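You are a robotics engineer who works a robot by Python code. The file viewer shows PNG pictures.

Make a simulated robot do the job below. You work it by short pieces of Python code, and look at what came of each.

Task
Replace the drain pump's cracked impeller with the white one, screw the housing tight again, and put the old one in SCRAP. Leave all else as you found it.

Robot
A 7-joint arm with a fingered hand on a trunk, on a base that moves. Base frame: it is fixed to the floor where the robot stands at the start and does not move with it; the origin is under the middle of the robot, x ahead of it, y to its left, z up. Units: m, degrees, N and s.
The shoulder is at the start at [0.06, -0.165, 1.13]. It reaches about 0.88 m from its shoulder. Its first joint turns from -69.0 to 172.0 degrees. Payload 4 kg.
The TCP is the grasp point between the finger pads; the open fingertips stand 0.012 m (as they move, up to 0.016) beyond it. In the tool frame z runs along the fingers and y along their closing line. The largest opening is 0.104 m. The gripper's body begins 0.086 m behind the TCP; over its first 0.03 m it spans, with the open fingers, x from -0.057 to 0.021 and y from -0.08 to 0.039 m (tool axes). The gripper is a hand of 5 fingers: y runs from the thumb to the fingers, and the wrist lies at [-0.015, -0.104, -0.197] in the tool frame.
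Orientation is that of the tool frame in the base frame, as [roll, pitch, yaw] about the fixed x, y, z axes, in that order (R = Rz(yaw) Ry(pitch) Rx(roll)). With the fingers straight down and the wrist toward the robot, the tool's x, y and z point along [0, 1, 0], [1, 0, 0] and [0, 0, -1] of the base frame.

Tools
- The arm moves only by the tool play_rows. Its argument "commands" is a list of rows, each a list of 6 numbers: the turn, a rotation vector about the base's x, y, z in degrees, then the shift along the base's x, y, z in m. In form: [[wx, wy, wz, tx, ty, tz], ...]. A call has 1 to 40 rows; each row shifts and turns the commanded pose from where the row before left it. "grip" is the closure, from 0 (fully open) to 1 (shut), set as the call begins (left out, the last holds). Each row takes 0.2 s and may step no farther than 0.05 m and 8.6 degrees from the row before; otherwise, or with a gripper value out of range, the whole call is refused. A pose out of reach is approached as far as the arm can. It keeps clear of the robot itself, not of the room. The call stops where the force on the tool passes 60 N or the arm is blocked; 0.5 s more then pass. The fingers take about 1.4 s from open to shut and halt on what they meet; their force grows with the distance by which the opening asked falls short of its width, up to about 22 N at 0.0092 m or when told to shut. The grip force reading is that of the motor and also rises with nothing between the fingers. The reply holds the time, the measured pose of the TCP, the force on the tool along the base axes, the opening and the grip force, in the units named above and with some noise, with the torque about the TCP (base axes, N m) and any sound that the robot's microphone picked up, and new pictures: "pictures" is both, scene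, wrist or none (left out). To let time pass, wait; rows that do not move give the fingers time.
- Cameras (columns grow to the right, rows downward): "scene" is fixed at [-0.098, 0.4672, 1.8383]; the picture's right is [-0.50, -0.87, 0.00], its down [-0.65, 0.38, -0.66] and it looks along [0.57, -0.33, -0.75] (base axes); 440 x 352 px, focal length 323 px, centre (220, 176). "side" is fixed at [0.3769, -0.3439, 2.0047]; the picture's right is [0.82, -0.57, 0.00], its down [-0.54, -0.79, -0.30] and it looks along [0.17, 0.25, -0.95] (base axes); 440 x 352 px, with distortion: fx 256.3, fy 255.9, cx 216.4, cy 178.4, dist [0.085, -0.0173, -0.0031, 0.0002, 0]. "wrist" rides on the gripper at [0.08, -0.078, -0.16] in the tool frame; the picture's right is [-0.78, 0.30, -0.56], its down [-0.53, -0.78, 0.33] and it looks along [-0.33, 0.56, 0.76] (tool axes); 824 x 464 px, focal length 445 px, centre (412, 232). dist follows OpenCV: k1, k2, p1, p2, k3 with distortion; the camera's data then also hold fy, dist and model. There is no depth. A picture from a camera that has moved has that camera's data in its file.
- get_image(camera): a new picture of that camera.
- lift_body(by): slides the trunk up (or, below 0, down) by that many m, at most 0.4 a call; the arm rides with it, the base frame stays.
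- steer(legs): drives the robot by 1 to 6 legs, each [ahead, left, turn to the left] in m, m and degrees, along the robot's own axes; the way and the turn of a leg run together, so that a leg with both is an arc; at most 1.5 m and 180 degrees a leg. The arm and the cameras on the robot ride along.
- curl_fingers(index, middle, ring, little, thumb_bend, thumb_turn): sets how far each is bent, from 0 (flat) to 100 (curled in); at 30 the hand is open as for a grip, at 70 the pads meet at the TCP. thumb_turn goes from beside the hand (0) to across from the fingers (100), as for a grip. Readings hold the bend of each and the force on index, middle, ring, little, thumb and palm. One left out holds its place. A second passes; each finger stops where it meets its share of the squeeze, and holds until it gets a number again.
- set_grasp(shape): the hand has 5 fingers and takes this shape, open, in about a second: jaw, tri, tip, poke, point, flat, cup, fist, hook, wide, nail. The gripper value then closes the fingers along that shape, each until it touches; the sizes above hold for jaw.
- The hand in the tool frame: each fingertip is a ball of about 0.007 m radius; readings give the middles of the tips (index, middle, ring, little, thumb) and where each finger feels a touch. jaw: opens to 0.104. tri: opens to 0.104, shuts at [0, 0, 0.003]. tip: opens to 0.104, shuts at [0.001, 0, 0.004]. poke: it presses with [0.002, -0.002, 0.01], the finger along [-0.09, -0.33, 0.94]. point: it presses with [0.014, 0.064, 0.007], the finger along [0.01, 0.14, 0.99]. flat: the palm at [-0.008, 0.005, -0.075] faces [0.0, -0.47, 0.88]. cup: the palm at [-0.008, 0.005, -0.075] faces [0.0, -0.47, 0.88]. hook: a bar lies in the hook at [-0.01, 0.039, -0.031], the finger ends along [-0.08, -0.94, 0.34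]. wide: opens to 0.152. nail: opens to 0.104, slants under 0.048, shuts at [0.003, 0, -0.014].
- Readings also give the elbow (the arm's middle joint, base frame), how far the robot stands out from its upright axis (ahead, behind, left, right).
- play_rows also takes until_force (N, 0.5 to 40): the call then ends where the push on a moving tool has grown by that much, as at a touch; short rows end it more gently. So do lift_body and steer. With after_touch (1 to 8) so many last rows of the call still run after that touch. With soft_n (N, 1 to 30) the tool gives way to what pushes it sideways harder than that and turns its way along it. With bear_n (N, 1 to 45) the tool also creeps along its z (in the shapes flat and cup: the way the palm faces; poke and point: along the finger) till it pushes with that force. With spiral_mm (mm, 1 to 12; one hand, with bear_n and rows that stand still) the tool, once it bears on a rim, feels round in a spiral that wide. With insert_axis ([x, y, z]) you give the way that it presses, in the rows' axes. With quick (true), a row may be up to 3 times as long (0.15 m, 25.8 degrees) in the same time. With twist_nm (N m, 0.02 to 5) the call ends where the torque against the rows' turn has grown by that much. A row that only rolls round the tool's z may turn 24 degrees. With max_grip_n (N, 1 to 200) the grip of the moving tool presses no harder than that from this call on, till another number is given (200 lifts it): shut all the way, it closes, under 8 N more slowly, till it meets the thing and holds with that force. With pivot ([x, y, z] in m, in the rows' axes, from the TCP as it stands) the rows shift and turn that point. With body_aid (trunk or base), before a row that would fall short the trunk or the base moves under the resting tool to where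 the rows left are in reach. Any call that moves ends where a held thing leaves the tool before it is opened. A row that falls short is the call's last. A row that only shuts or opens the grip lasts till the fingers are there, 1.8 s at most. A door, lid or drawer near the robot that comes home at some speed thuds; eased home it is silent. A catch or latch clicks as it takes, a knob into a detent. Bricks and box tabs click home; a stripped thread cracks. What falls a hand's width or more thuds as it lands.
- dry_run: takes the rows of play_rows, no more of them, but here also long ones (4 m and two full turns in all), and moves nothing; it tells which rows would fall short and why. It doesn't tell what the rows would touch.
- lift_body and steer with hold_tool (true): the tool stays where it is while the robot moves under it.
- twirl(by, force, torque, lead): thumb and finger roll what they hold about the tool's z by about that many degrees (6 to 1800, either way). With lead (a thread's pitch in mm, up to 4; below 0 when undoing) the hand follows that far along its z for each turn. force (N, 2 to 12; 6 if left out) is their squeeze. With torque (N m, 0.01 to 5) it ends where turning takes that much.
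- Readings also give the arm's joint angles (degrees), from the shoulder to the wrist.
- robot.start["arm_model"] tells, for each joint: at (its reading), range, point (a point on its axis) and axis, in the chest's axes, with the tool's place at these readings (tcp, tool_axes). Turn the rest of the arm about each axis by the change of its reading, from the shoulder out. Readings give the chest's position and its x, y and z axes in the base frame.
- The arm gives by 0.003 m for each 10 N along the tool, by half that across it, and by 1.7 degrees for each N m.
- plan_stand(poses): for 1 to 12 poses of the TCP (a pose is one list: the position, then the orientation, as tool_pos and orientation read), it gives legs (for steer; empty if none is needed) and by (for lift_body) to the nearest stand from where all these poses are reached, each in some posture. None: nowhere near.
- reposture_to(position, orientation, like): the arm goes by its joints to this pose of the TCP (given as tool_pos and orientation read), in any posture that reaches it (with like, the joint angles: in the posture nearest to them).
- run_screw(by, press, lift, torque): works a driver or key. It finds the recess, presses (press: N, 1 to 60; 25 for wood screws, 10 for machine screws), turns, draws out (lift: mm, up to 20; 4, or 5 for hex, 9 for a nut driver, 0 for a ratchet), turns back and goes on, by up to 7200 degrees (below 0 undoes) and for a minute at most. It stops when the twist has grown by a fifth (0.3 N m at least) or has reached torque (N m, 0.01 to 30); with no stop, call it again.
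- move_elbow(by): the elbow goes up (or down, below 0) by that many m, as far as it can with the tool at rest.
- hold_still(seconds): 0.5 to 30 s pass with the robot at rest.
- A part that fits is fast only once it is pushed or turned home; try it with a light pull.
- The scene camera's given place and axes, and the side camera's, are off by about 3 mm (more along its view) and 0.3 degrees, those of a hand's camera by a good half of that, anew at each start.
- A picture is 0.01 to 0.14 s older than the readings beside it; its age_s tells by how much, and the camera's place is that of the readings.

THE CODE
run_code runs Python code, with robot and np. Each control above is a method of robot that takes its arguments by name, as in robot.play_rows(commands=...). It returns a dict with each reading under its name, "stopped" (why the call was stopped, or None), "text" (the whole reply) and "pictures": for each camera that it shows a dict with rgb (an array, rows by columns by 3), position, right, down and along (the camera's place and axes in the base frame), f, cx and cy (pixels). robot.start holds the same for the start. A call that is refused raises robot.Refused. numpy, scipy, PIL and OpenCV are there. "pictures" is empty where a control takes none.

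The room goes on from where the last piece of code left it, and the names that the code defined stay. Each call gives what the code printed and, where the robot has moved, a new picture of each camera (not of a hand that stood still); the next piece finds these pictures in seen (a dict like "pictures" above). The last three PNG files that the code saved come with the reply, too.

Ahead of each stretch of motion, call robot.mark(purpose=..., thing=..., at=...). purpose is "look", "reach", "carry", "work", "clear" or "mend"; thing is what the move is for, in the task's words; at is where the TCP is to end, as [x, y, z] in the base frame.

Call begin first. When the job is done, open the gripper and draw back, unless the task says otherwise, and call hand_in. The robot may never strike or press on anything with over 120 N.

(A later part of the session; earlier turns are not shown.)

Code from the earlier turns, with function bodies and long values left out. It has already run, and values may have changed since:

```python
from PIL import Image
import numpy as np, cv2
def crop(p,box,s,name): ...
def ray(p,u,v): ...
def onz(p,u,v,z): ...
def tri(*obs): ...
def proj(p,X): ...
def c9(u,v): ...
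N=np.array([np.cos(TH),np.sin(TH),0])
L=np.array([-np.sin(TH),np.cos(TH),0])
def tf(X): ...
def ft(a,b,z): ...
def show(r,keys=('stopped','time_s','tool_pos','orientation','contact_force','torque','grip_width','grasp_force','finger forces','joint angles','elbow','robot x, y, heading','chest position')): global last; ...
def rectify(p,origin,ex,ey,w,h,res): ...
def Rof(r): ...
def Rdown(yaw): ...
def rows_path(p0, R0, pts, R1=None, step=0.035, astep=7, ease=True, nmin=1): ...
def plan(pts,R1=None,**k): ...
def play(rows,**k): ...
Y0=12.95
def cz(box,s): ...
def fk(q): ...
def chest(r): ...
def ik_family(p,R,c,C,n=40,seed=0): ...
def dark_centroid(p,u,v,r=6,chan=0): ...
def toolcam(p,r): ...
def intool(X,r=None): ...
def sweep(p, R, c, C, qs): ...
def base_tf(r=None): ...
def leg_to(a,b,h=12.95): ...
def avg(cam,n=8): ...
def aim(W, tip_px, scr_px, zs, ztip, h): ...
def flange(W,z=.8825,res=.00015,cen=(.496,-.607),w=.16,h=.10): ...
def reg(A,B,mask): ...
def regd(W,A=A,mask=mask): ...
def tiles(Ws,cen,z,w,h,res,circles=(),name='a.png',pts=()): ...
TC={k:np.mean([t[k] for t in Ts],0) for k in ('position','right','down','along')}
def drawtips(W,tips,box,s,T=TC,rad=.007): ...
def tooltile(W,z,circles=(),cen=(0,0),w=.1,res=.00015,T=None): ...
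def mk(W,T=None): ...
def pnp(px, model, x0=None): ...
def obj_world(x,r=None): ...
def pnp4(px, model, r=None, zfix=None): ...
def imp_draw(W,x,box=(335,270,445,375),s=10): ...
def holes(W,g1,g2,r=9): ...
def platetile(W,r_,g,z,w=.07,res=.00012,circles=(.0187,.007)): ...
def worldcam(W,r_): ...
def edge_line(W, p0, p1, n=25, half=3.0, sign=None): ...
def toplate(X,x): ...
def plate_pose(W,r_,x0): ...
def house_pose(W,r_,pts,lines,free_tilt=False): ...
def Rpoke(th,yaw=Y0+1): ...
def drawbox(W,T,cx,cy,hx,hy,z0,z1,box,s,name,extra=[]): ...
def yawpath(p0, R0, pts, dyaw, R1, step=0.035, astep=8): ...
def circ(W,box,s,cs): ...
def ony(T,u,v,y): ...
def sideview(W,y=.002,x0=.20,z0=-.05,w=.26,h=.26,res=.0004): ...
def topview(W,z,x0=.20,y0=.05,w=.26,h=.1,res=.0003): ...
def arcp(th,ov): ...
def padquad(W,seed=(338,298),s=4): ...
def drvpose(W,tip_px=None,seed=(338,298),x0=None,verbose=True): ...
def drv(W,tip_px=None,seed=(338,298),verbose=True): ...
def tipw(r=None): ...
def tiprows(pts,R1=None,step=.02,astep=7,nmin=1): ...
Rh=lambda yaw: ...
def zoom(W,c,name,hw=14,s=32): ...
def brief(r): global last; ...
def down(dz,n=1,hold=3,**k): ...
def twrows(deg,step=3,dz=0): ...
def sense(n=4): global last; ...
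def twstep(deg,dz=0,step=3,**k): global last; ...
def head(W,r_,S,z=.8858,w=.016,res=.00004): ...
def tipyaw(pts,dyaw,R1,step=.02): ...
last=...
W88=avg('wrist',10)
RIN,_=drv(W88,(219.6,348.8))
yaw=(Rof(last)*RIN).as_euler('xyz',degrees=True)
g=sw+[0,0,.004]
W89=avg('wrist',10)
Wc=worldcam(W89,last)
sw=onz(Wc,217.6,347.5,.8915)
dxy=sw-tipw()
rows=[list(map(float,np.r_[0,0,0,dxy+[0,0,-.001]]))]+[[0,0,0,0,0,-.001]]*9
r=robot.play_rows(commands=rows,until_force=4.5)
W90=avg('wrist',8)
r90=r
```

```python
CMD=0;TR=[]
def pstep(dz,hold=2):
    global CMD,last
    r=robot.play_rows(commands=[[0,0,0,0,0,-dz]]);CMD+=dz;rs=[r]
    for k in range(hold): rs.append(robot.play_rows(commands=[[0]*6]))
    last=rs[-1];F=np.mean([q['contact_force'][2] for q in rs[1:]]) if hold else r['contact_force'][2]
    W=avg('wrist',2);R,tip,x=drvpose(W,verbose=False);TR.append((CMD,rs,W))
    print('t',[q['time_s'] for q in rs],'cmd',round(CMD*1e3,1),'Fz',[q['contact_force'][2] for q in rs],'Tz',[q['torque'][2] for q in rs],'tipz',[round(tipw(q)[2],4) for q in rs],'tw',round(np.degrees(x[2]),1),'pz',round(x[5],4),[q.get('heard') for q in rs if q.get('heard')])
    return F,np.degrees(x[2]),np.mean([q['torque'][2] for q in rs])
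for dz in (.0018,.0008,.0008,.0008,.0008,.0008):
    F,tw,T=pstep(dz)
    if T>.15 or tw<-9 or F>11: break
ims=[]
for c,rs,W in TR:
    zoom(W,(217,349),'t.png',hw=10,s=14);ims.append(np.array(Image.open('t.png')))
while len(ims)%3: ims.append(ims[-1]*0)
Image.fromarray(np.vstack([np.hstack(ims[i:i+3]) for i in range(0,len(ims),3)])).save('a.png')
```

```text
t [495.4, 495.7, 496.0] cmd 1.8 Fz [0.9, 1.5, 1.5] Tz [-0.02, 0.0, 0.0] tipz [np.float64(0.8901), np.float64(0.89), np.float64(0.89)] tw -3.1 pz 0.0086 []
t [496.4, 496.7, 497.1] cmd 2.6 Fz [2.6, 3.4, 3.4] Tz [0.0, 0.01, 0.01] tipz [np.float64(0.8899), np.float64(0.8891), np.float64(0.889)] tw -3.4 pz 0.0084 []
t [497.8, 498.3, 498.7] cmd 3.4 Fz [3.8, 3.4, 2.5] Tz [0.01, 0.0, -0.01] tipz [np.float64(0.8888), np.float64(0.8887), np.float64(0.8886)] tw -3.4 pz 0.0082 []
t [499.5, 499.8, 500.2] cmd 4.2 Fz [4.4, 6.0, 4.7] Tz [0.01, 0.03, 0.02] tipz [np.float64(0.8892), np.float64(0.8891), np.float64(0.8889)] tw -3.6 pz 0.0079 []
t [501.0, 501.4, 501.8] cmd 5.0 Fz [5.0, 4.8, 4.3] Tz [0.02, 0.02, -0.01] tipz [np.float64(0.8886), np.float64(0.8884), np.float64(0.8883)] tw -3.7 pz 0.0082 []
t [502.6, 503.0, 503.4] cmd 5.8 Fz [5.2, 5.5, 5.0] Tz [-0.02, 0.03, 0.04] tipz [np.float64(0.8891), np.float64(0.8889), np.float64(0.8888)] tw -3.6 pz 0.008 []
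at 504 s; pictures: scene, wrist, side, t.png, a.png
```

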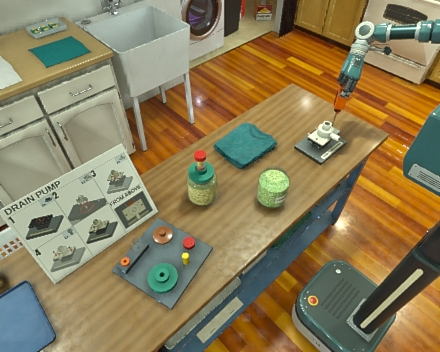

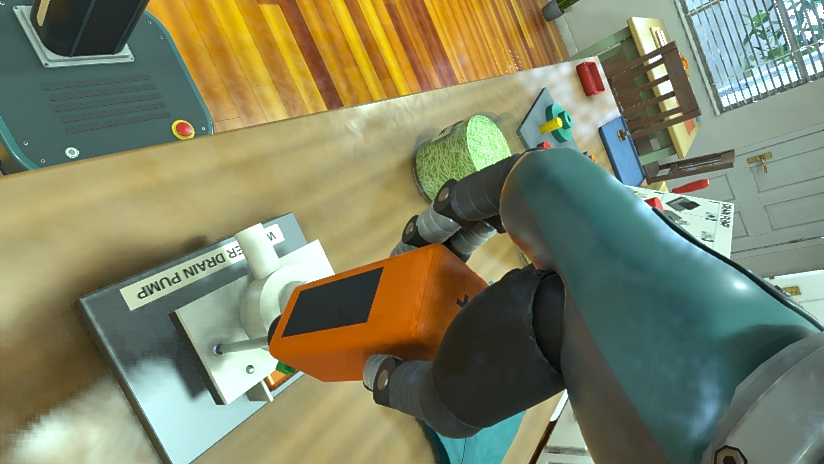

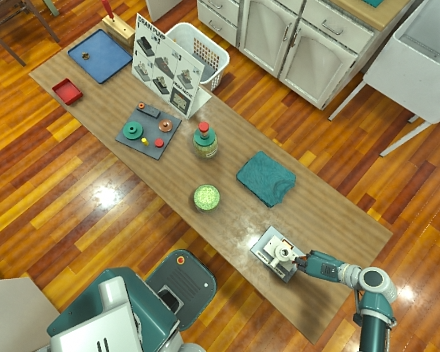

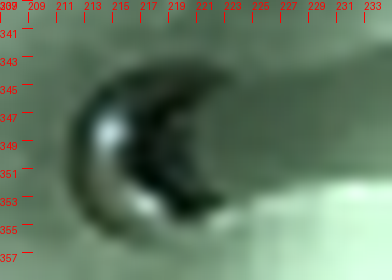

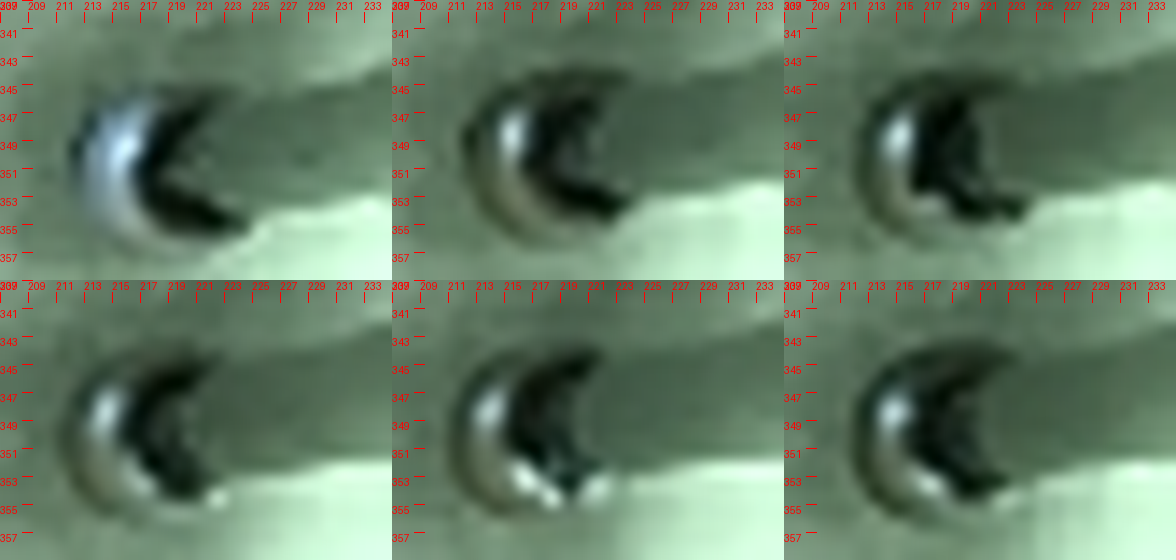

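```python
sense(3)
fr=[robot.get_image(camera='wrist')['pictures']['wrist'] for i in range(6)]
ims=[]
for W in fr:
    zoom(W,(217,349),'t.png',hw=10,s=14);ims.append(np.array(Image.open('t.png')))
Image.fromarray(np.vstack([np.hstack(ims[i:i+3]) for i in range(0,len(ims),3)])).save('t.png')
W91=avg('wrist',10);r91=last
def shift(A,B,box):
    g=lambda W:cv2.GaussianBlur(cv2.resize(cv2.cvtColor(W['rgb'],cv2.COLOR_RGB2GRAY).astype(np.float32),None,fx=4,fy=4,interpolation=cv2.INTER_CUBIC),(0,0),2)
    a=g(A);b=g(B);x0,y0,x1,y1=[int(v*4) for v in box];m=48
    res=cv2.matchTemplate(b[y0-m:y1+m,x0-m:x1+m],a[y0:y1,x0:x1],cv2.TM_CCOEFF_NORMED)
    j,i=np.unravel_index(res.argmax(),res.shape)
    f=lambda p,q,r:(p-r)/(2*(p-2*q+r))
    try: return np.round([(i-m+f(*res[j,i-1:i+2]))/4,(j-m+f(*res[j-1:j+2,i]))/4,res.max()],2)
    except: return None
for W in [t[2] for t in TR]+[W91]:
    print('pin',shift(W90,W,(242,362,258,378)),'c1',shift(W90,W,(165,305,187,325)),'c2',shift(W90,W,(212,394,232,412)),'head',shift(W90,W,(210,343,220,359)))
print([q['tool_pos'] for t in TR for q in t[1][-1:]],[q['orientation'] for t in TR for q in t[1][-1:]],r90['tool_pos'],r90['orientation'],[q['chest position'][2] for t in TR for q in t[1][-1:]])
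```

```text
t 508.6 Tz [-0.01, 0.04, 0.04] T [-0.033 -0.037  0.023] F [-0.5  -0.03  2.6 ] thumb [0.0, -0.027, 0.0029] heard None
pin [-0.16  0.15  0.99] c1 [-0.21  0.08  1.  ] c2 [-0.26  0.07  1.  ] head [-0.21 -0.05  0.85]
pin [-0.25 -0.93  0.98] c1 [-0.19 -1.08  0.99] c2 [-0.31 -0.92  1.  ] head [-0.28 -1.05  0.98]
pin [-0.24 -0.92  0.99] c1 [-0.48 -1.12  0.99] c2 [-0.5 -0.9  1. ] head [-0.56 -1.12  0.96]
pin [-0.6  -1.14  0.99] c1 [-1.03 -1.49  0.99] c2 [-0.86 -0.92  1.  ] head [-1.02 -1.65  0.94]
pin [-0.51 -1.28  0.99] c1 [-1.1  -1.88  0.99] c2 [-0.77 -1.06  1.  ] head [-1.45 -2.08  0.84]
pin [ 0.62 -1.15  0.98] c1 [ 0.11 -1.72  1.  ] c2 [ 0.28 -1.01  1.  ] head [-0.69 -1.54  0.91]
pin [ 2.68 -0.67  0.99] c1 [ 1.99 -1.12  0.99] c2 [ 2.4 -0.2  1. ] head [ 0.25 -0.41  0.92]
[[0.6263, -0.5341, 1.0771], [0.6264, -0.5339, 1.0761], [0.6265, -0.5336, 1.0757], [0.6278, -0.5337, 1.076], [0.6265, -0.5325, 1.0754], [0.6277, -0.5334, 1.0759]] [[177.8, 11.7, -136.1], [177.8, 11.7, -135.9], [177.8, 11.8, -136.0], [177.8, 11.8, -136.0], [177.8, 11.8, -136.0], [177.8, 11.8, -136.0]] [0.6265, -0.5341, 1.0774] [177.8, 11.6, -136.1] [1.3259, 1.3258, 1.3259, 1.3255, 1.3255, 1.3255]
at 512 s; pictures: scene, wrist, side, t.png
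```

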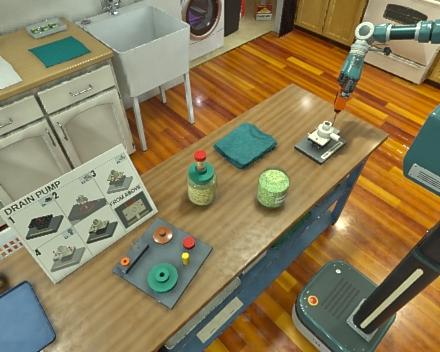

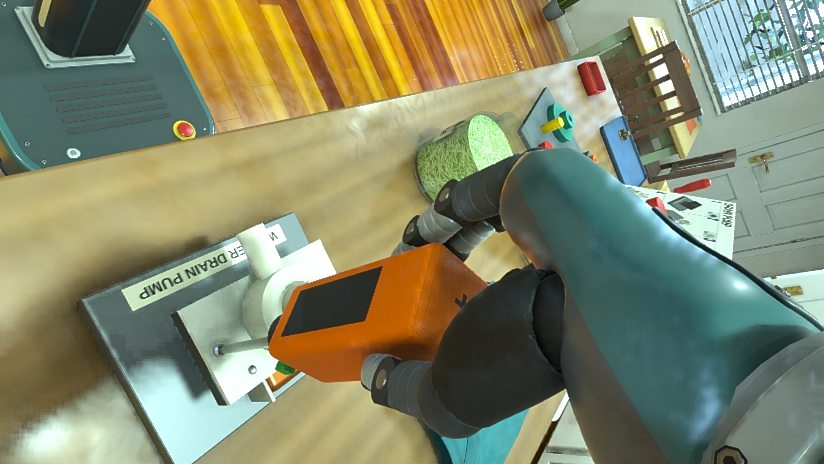

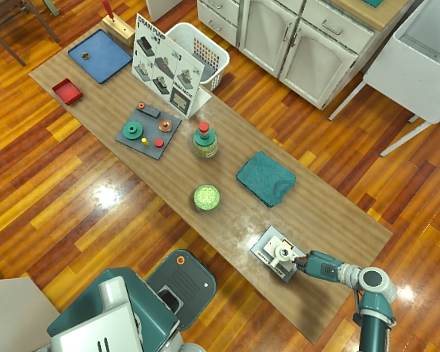

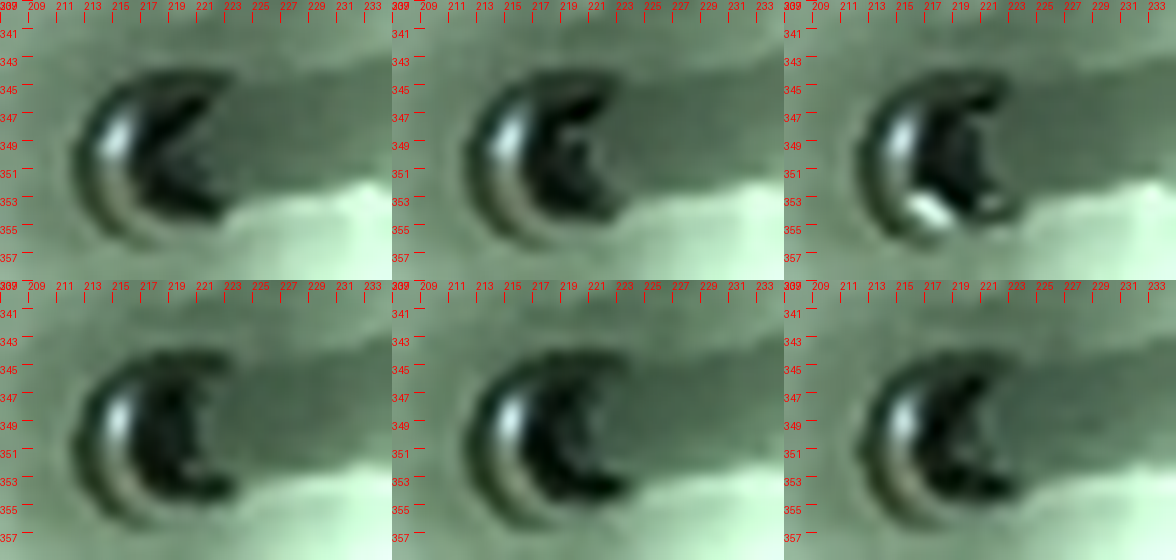

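```python
T_,F_=sense(2)
fr=[robot.get_image(camera='wrist')['pictures']['wrist'] for i in range(4)]
print(tipw()[2])
ims=[]
for W in fr:
    zoom(W,(217,349),'t.png',hw=10,s=12);ims.append(np.array(Image.open('t.png')))
Image.fromarray(np.hstack(ims)).save('t.png')
Wm=dict(fr[0]);Wm['rgb']=np.mean([w['rgb'] for w in fr],0).astype(np.uint8)
def gap(W):
    fl=np.mean([shift(W90,W,b)[:2] for b in((242,362,258,378),(165,305,187,325),(212,394,232,412))],0)
    h=shift(W90,W,(210,343,220,359));return fl.round(2),h,(h[:2]-fl).round(2)
print(gap(Wm))
Wc=worldcam(W90,r90);s=onz(Wc,221,350.5,.8915);print(np.array(proj(Wc,s-[0,0,.006]))-proj(Wc,s))
```

```text
t 513.8 Tz [0.02, -0.01] T [-0.09  -0.045  0.005] F [-0.1  -0.25  1.25] thumb [0.0009, -0.0272, 0.0033] heard None
0.884888549678294
(array([ 2.93, -1.15]), array([ 0.38, -0.7 ,  0.92]), array([-2.55,  0.45]))
[-3.6094  0.6012]
at 514 s; pictures: scene, wrist, side, t.png
```

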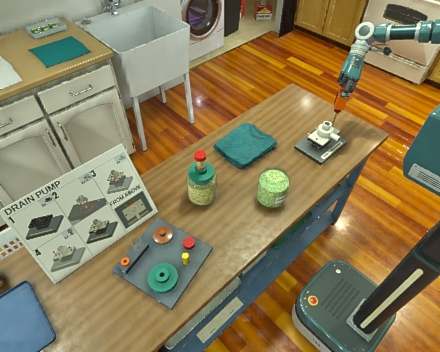

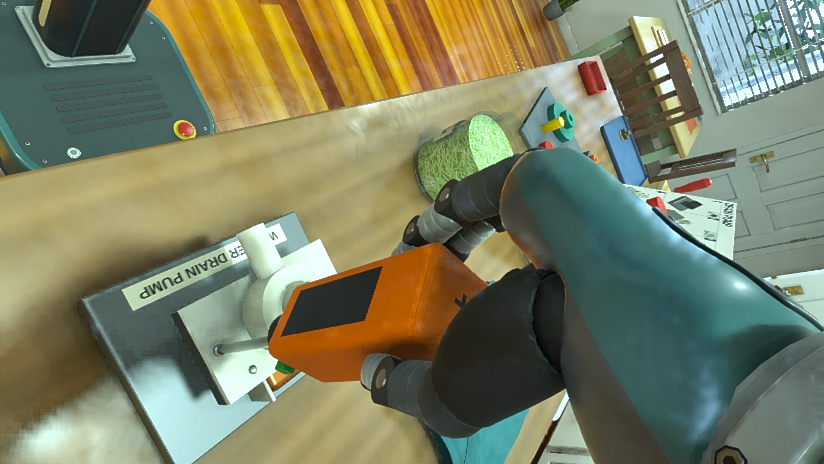

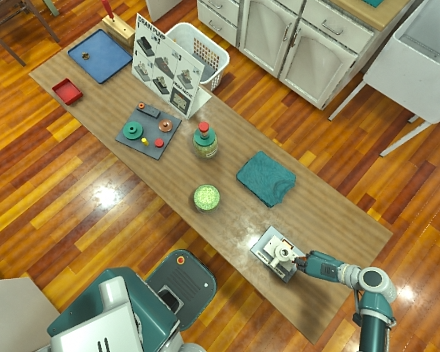

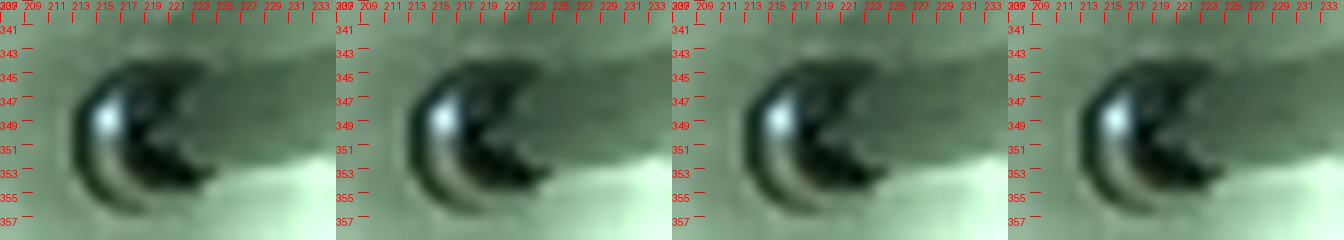

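```python
TIP=onz(TC,220.8,349.8,.1835)
def feed(first,rate,n,tw):
    rows=twrows(.3*n,.3001,rate*.2*n);rows[0][5]-=first/2;rows[1][5]-=first/2
    r=robot.play_rows(commands=rows,twist_nm=tw);brief(r);return r
r=feed(.0012,.00022,40,.16)
if not r['stopped'] and r['torque'][2]<.1:
    r=feed(0,.00022,30,.16)
if not r['stopped'] or r['contact_force'][2]>1.0:
    r=robot.play_rows(commands=[[0,0,0,0,0,.0018]]);brief(r)
T_,F_=sense(2)
W92=avg('wrist',6);r92=last;drv(W92);zoom(W92,(217,349),'a.png')
```

```text
t 522.3 tip [ 0.4947 -0.66    0.8838] F [0.4, -0.6, 2.5] T [-0.03, -0.04, 0.1] ff [9.4, 11.6, 0.1] 21.5 heard None | 
   tips [0.0089, 0.0244, 0.0031] [-0.0099, 0.0252, 0.004] [-0.0002, -0.0271, 0.0019] w 0.0326
t 522.6 tip [ 0.4944 -0.6601  0.884 ] F [-0.5, -1.0, 1.2] T [-0.06, -0.05, 0.06] ff [9.3, 11.3, 0.1] 21.0 heard None | 
   tips [0.0089, 0.0244, 0.0031] [-0.0099, 0.0252, 0.004] [0.0011, -0.0267, 0.0026] w 0.0324
t 523.2 Tz [0.05, 0.07] T [-0.03 -0.06  0.06] F [ 0.25  0.1  -0.1 ] thumb [0.0011, -0.0267, 0.0026] heard None
rot [ 2.2 11.4 -3.1] pinch [-0.002   0.0026  0.0084] tip [ 0.0345 -0.0056  0.1906] tip px [220.6 349.5] res 0.48
at 523 s; pictures: scene, wrist, side, a.png
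```

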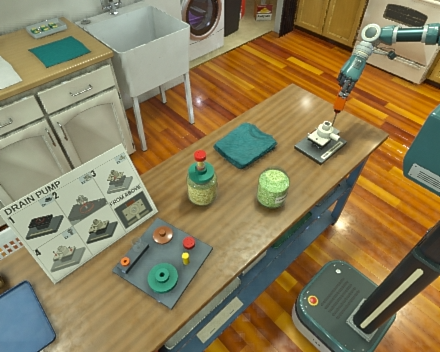

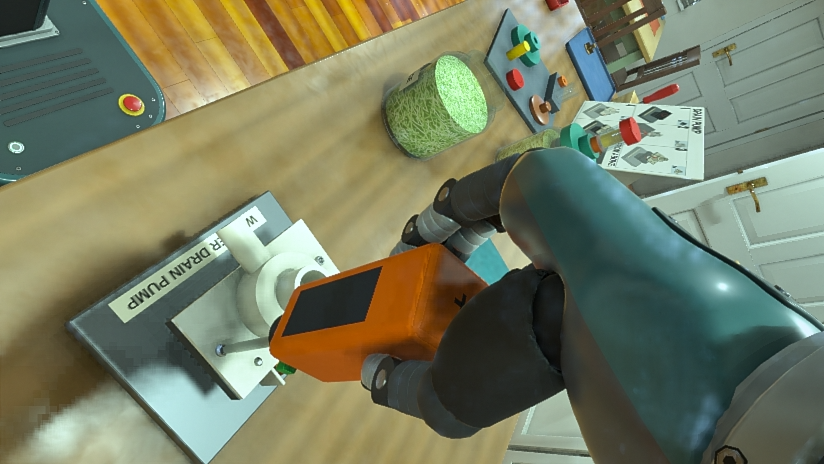

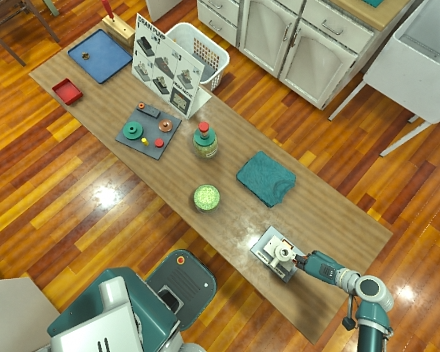

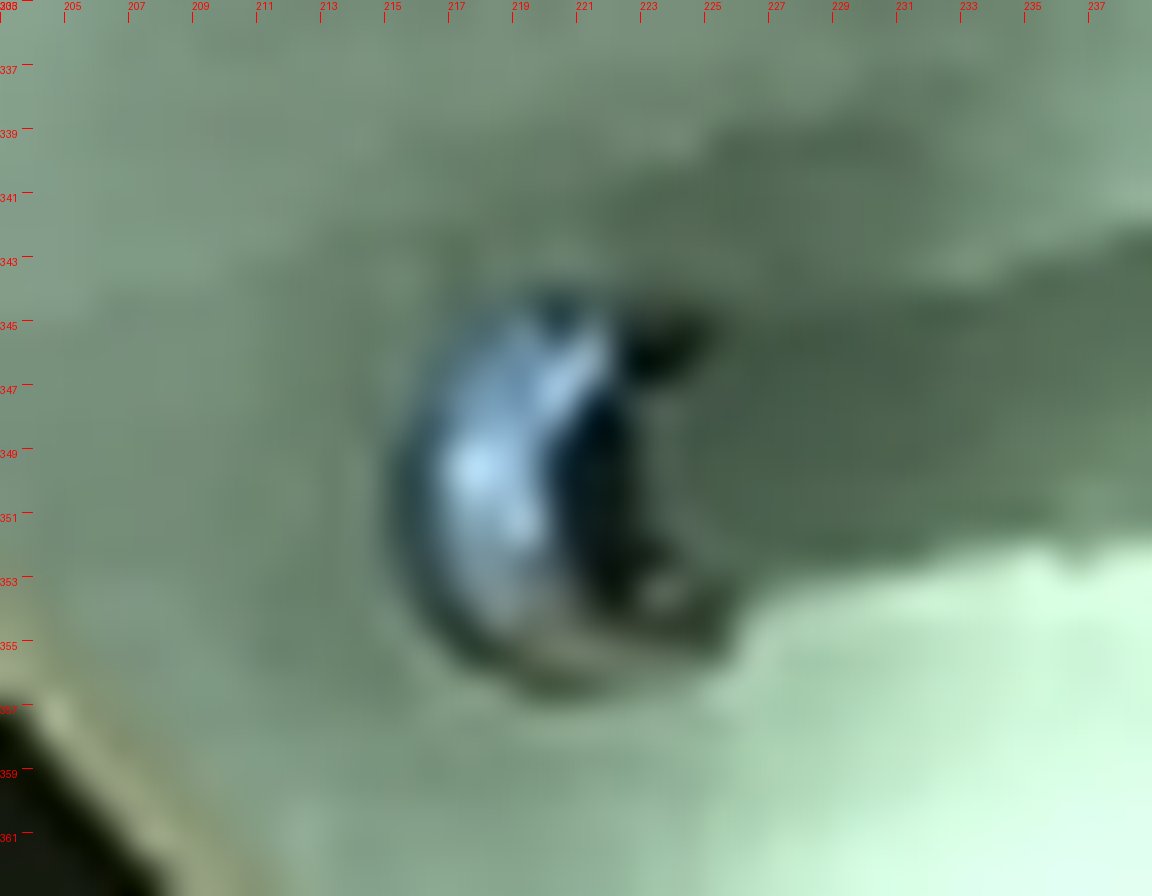

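```python
TIP=onz(TC,222.5,350,.1835)
r=feed(.0017,.00025,25,.17)
if not r['stopped'] or r['contact_force'][2]>1.0:
    r=robot.play_rows(commands=[[0,0,0,0,0,.002]]);brief(r)
T_,F_=sense(2)
W93=avg('wrist',6);r93=last;drv(W93);zoom(W93,(219,349),'a.png')
```

```text
t 529.2 tip [ 0.4949 -0.6591  0.8846] F [0.5, 0.0, 1.3] T [-0.1, -0.04, 0.15] ff [10.9, 10.2, 0.1] 21.1 heard None | stopped in row 21: the torque grew by the amount asked; the commanded pose is now the meas
   tips [0.0093, 0.0232, 0.0043] [-0.0084, 0.0251, 0.0037] [0.0011, -0.0267, 0.0026] w 0.0332
t 530.2 tip [ 0.4953 -0.6595  0.8852] F [-0.3, -0.6, -5.1] T [-0.12, -0.07, 0.13] ff [9.9, 9.9, 0.1] 20.8 heard None | 
   tips [0.0081, 0.0236, 0.0038] [-0.008, 0.0238, 0.0037] [0.0021, -0.0268, 0.0029] w 0.0326
t 530.9 Tz [0.12, 0.17] T [-0.125 -0.055  0.145] F [ 0.55 -0.15 -5.2 ] thumb [0.001, -0.0271, 0.0031] heard None
rot [ 2.3 11.6 -3. ] pinch [-0.0014  0.002   0.0078] tip [ 0.0356 -0.0064  0.1899] tip px [218.8 349.8] res 0.3
at 531 s; pictures: scene, wrist, side, a.png
```

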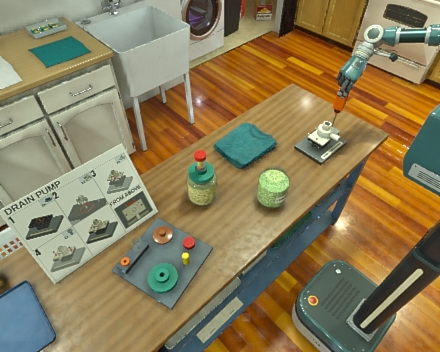

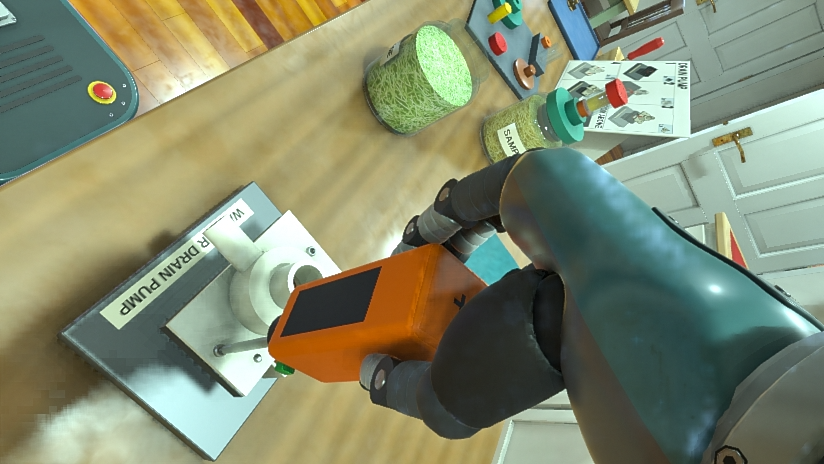

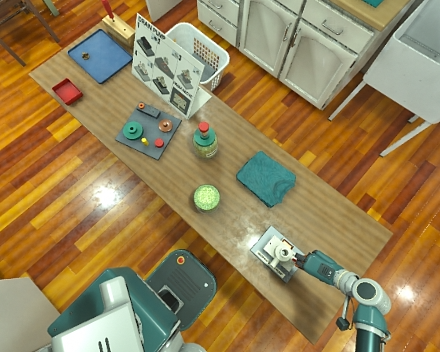

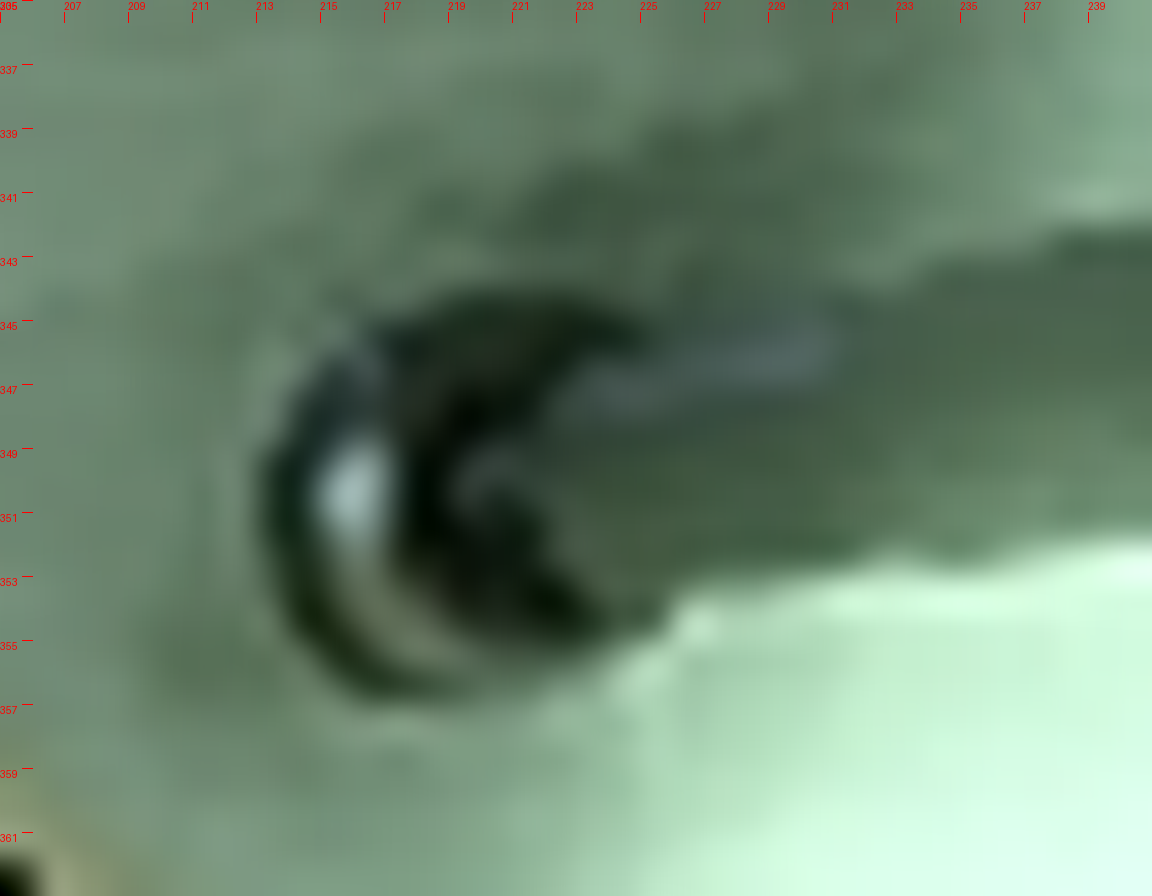

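```python
TIP=onz(TC,221,350.2,.1835)
r=robot.play_rows(commands=[[0,0,0,0,0,-.0014]]*2+[[0]*6]*2);brief(r)
F=r.get('mean force',r['contact_force'])[2]
first=float(np.clip((3.8-F)/2100,0,.003));print(first)
r=feed(first,.00025,20,.17)
if not r['stopped'] or r['contact_force'][2]>1.0:
    r=robot.play_rows(commands=[[0,0,0,0,0,.0012 if r['stopped'] else .0025]]);brief(r)
T_,F_=sense(2)
W94=avg('wrist',6);r94=last;drv(W94);zoom(W94,(219,349),'a.png')
```

```text
t 531.8 tip [ 0.4952 -0.6601  0.8845] F [0.05, -0.81, -0.3] T [-0.11, -0.06, 0.1] ff [9.8, 11.9, 0.1] 22.2 heard None | 
   tips [0.008, 0.0233, 0.0037] [-0.0089, 0.025, 0.0036] [0.001, -0.0271, 0.0031] w 0.0333
0.0019523809523809522
t 534.0 tip [ 0.4948 -0.6618  0.8854] F [0.3, 0.4, 0.3] T [-0.08, -0.06, 0.12] ff [9.0, 11.8, 0.1] 21.6 heard None | stopped in row 9: the torque grew by the amount asked; the commanded pose is now the measu
   tips [0.008, 0.0233, 0.0037] [-0.0095, 0.0252, 0.0034] [0.001, -0.0271, 0.0031] w 0.0338
t 534.7 Tz [0.19, 0.17] T [-0.095 -0.07   0.18 ] F [ 0.65  0.   -0.3 ] thumb [-0.0001, -0.0272, 0.0027] heard None
rot [ 1.9 11.7 -4.4] pinch [-0.002   0.0018  0.007 ] tip [ 0.0356 -0.0058  0.189 ] tip px [219.6 348.8] res 0.25
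at 535 s; pictures: scene, wrist, side, a.png
```

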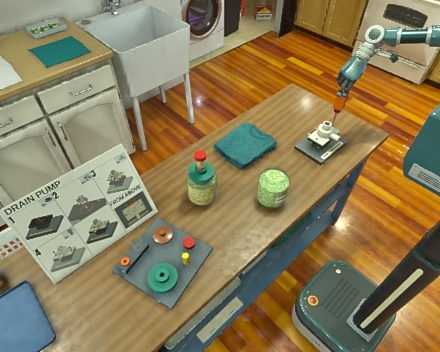

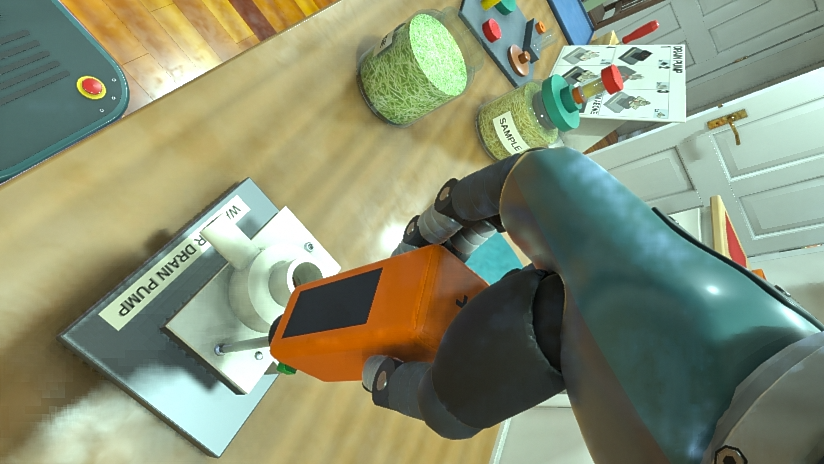

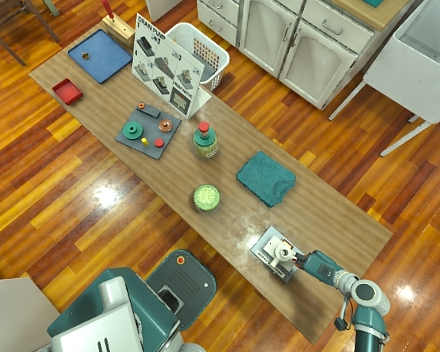

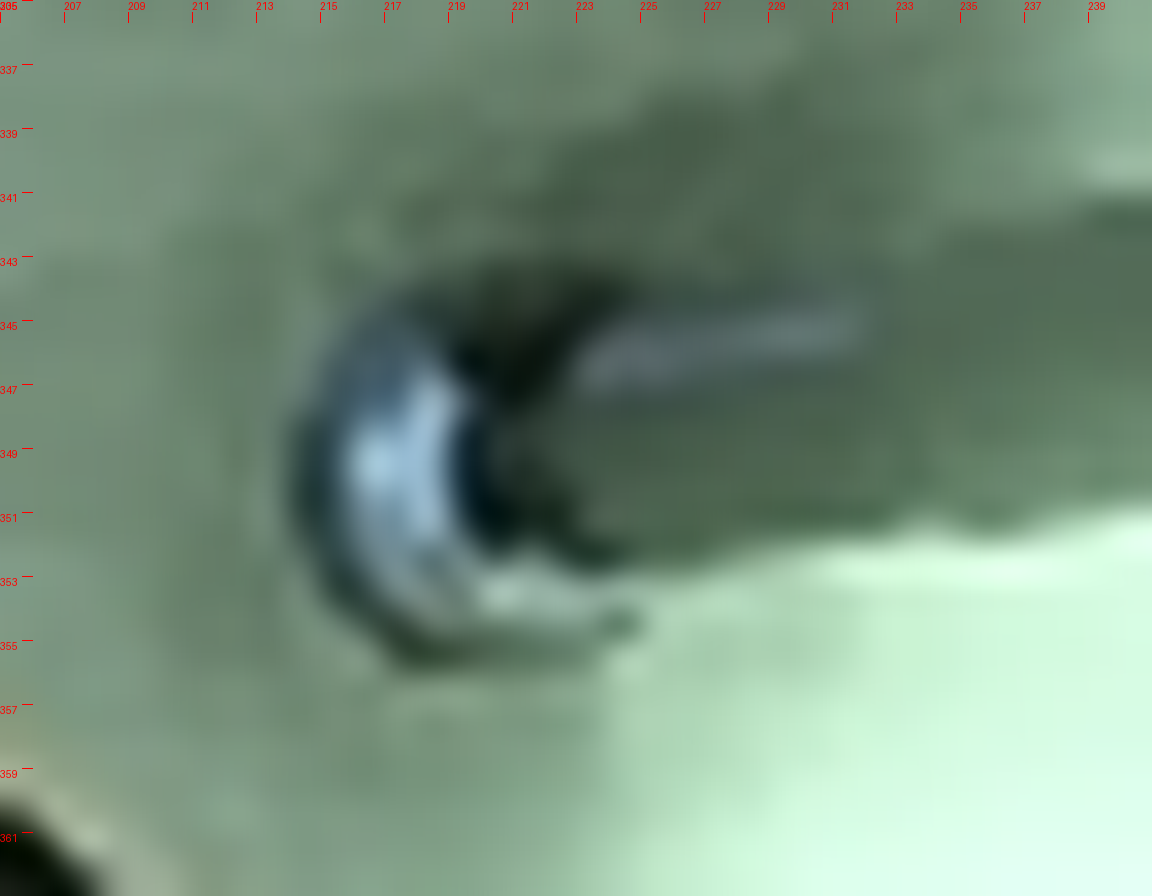

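```python
TIP=onz(TC,221.5,349.2,.1835)
def tighten(F,T,lim=.42,nmax=8,Fgoal=4.6):
    global last
    log=[];hi=0
    for i in range(nmax):
        dz=float(np.clip((Fgoal-F)/2200,0,.0022 if i==0 else .0005))
        r=robot.play_rows(commands=twrows(.6,.3001,dz),twist_nm=max(.06,lim-T));last=r
        F=r['contact_force'][2];T=r['torque'][2]
        log.append((r['time_s'],F,T,r['fingertips'][4][0],r['finger forces'][:2],r['grip_width'],r.get('heard'),(r['stopped'] or '')[:30]))
        hi+=F>3.3
        if r['stopped'] or T>lim-.03 or r['fingertips'][4][0]<-.005 or r['grip_width']>.0365 or r.get('heard') or hi>=5: break
    if F>.8:
        r=robot.play_rows(commands=[[0,0,0,0,0,(F+.5)/2200]]);last=r
    for l in log: print(l)
    brief(last)
tighten(-.3,.17)
T_,F_=sense(2)
W95=avg('wrist',6);r95=last;drv(W95);zoom(W95,(219,349),'a.png')
```

```text
(535.3, 3.8, 0.17, -0.0001, [9.0, 12.3], 0.0338, None, '')
(536.1, 4.2, 0.03, -0.001, [9.9, 10.5], 0.0338, None, '')
(537.0, 5.4, 0.11, 0.0022, [10.1, 11.2], 0.0338, None, '')
(538.0, 6.2, 0.2, -0.0001, [8.8, 12.8], 0.0335, None, '')
(538.9, 6.2, 0.05, 0.0026, [9.9, 10.7], 0.0339, None, '')
t 539.6 tip [ 0.4952 -0.6594  0.883 ] F [0.8, -1.1, -0.5] T [-0.13, -0.07, 0.14] ff [9.2, 11.8, 0.1] 21.9 heard None | 
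   tips [0.0086, 0.0237, 0.0039] [-0.0087, 0.0255, 0.0045] [0.0027, -0.0269, 0.0024] w 0.0334
t 540.3 Tz [0.16, 0.09] T [-0.1   -0.06   0.125] F [-0.05 -0.75 -0.7 ] thumb [0.0006, -0.0268, 0.0034] heard None
rot [ 2.4 11.6 -3.9] pinch [-0.0013  0.0028  0.0073] tip [ 0.0359 -0.006   0.1893] tip px [218.9 348.9] res 0.55
at 540 s; pictures: scene, wrist, side, a.png
```

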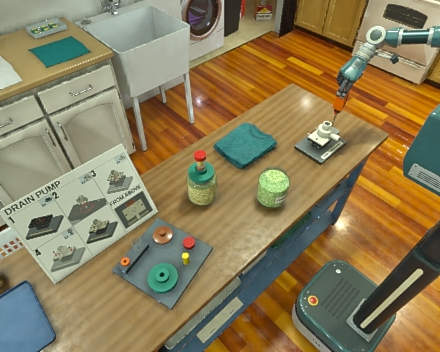

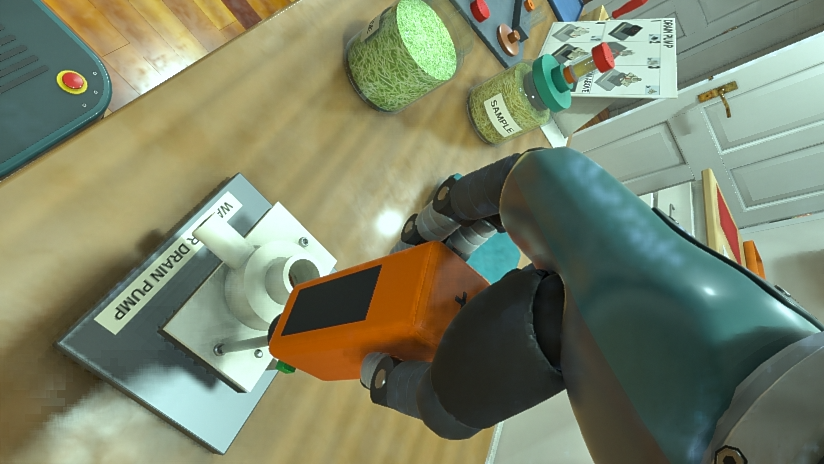

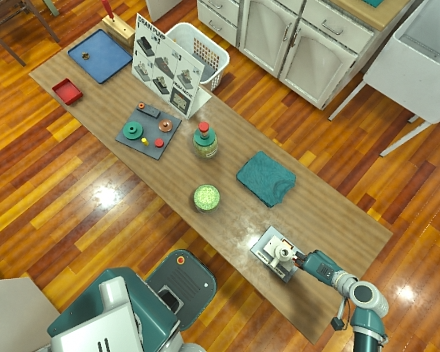

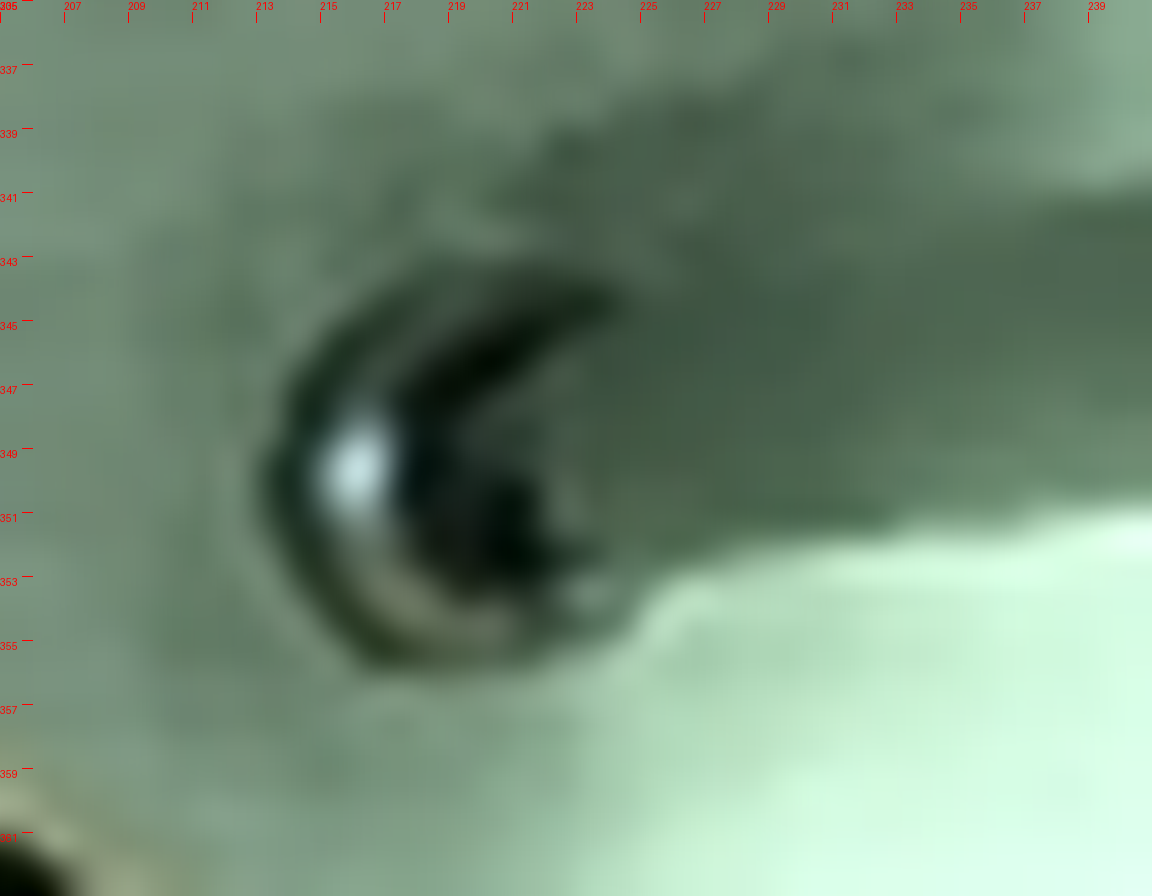

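```python
r=robot.play_rows(commands=[[0,0,0,0,0,-.0014]]*2);brief(r)
fr=[]
for i in range(12):
    q=robot.get_image(camera='wrist');fr.append(q['pictures']['wrist'])
r=robot.play_rows(commands=[[0]*6]);F=r['contact_force'][2];print(r['time_s'],F,r['torque'])
r=robot.play_rows(commands=[[0,0,0,0,0,.003]]);brief(r)
ims=[]
for W in fr:
    zoom(W,(219,349),'t.png',hw=9,s=14);ims.append(np.array(Image.open('t.png')))
Image.fromarray(np.vstack([np.hstack(ims[i:i+4]) for i in range(0,len(ims),4)])).save('t.png')
print([round(np.degrees(drvpose(W,verbose=False)[2][2]),1) for W in fr])
```

```text
t 541.0 tip [ 0.4942 -0.6586  0.8835] F [-0.4, -0.3, 2.3] T [-0.08, -0.05, 0.08] ff [9.6, 12.7, 0.0] 22.8 heard None | 
   tips [0.0086, 0.0237, 0.0039] [-0.0087, 0.0255, 0.0045] [0.0014, -0.0262, 0.0027] w 0.0333
541.2 3.5 [-0.09, -0.05, 0.1]
t 541.6 tip [ 0.4938 -0.6589  0.8836] F [0.1, -1.8, -0.4] T [-0.08, -0.04, 0.1] ff [9.5, 12.7, 0.1] 22.6 heard None | 
   tips [0.0086, 0.0237, 0.0039] [-0.0087, 0.0255, 0.0045] [0.0014, -0.0262, 0.0027] w 0.0333
[np.float64(-4.6), np.float64(-4.5), np.float64(-4.6), np.float64(-4.5), np.float64(-4.6), np.float64(-4.6), np.float64(-4.6), np.float64(-4.6), np.float64(-4.6), np.float64(-4.6), np.float64(-4.6), np.float64(-4.6)]
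at 542 s; pictures: scene, wrist, side, t.png
```

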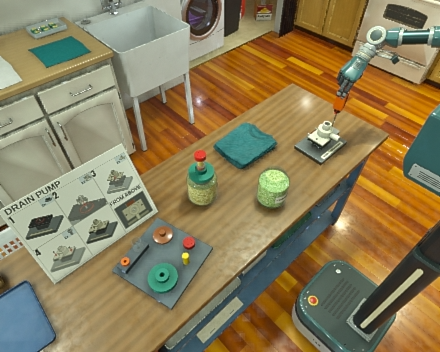

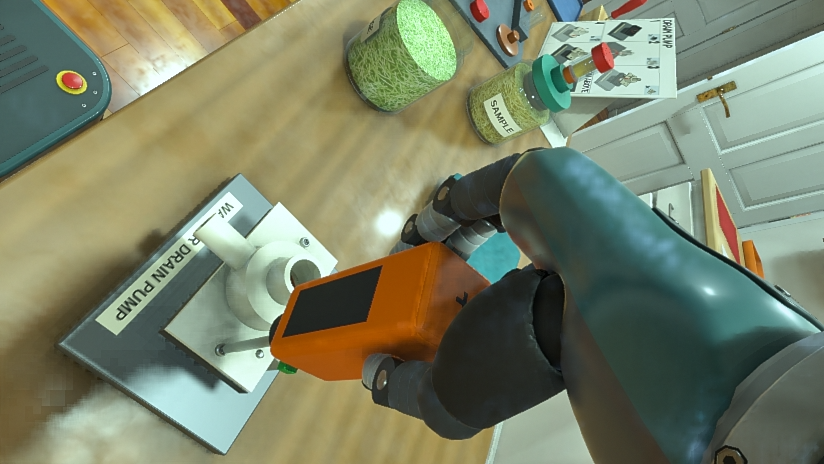

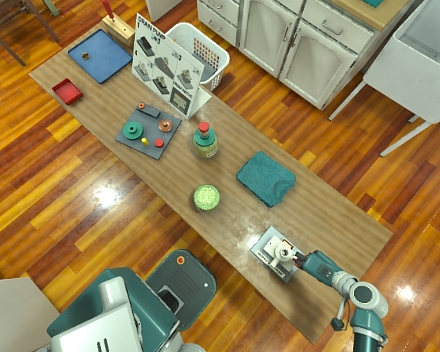

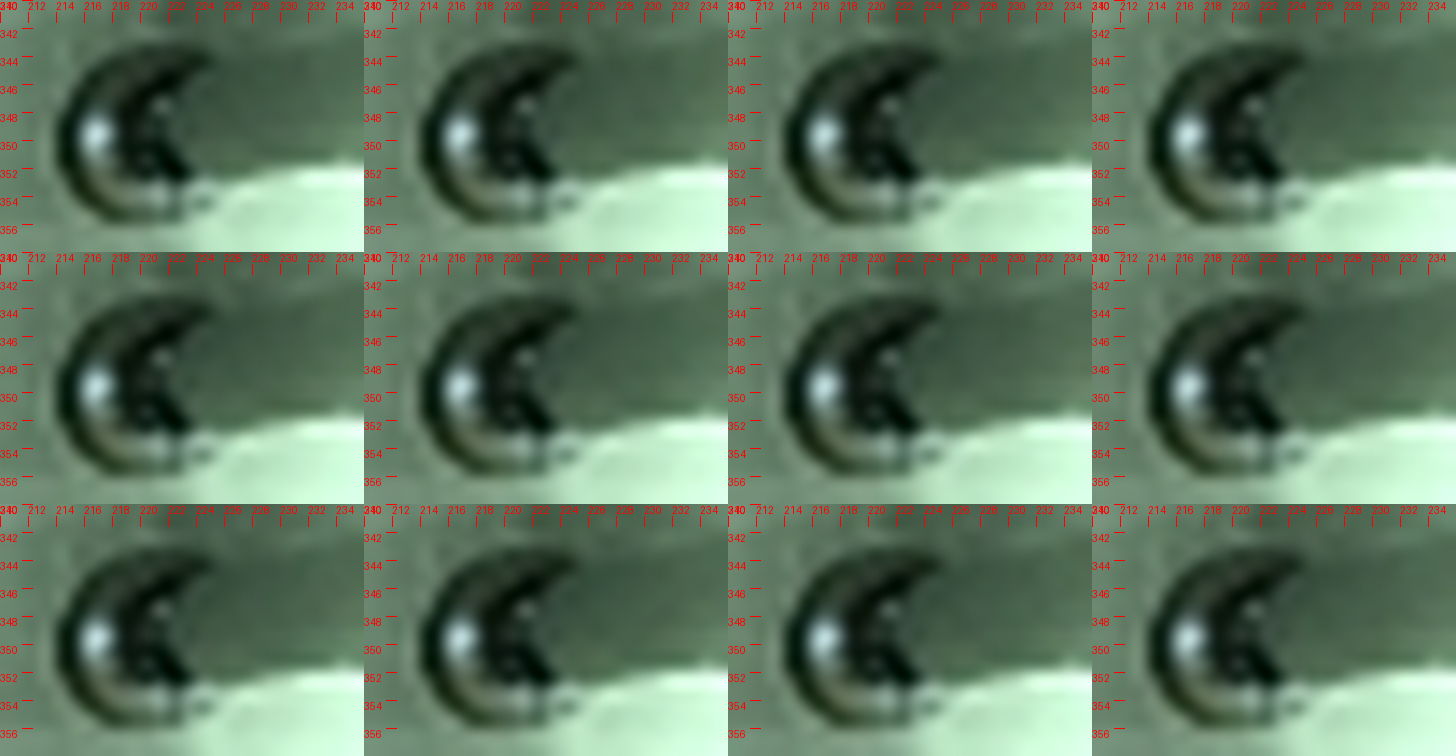

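```python
r=robot.play_rows(commands=[[0,0,0,0,0,-.0022]]*2+[[0]*6]);brief(r)
if r['contact_force'][2]<3.8:
    r=robot.play_rows(commands=[[0,0,0,0,0,-.0009],[0]*6]);brief(r)
fr=[];tk=[]
for i in range(12):
    q=robot.get_image(camera='wrist');fr.append(q['pictures']['wrist']);tk.append(q['taken'])
r=robot.play_rows(commands=[[0]*6]);F=r['contact_force'][2];print(r['time_s'],F,r['torque'],r.get('heard'))
r=robot.play_rows(commands=[[0,0,0,0,0,.002]]*2);brief(r)
print(tk[0],tk[-1])
ims=[]
for W in fr:
    zoom(W,(219,349),'t.png',hw=9,s=14);ims.append(np.array(Image.open('t.png')))
Image.fromarray(np.vstack([np.hstack(ims[i:i+4]) for i in range(0,len(ims),4)])).save('t.png')
print([float(round(np.degrees(drvpose(W,verbose=False)[2][2]),1)) for W in fr])
```

```text
t 542.3 tip [ 0.4967 -0.6593  0.8851] F [-0.4, -0.3, 4.2] T [-0.1, -0.05, 0.13] ff [9.6, 13.1, 0.0] 23.2 heard None | 
   tips [0.0086, 0.0237, 0.0039] [-0.0087, 0.0255, 0.0045] [0.0003, -0.026, 0.0035] w 0.0333
544.7 6.4 [-0.2, -0.11, 0.09] None
t 545.4 tip [ 0.4953 -0.6608  0.8845] F [2.3, -1.2, -0.9] T [-0.11, -0.11, 0.16] ff [9.6, 12.1, 0.1] 22.3 heard None | 
   tips [0.0086, 0.0243, 0.0037] [-0.0075, 0.025, 0.0036] [0.0023, -0.0275, 0.003] w 0.0332
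 
[-6.0, -15.6, -7.6, -6.4, -12.0, -10.5, -4.9, -7.5, -8.0, -3.2, -6.5, -11.1]
at 546 s; pictures: scene, wrist, side, t.png
```

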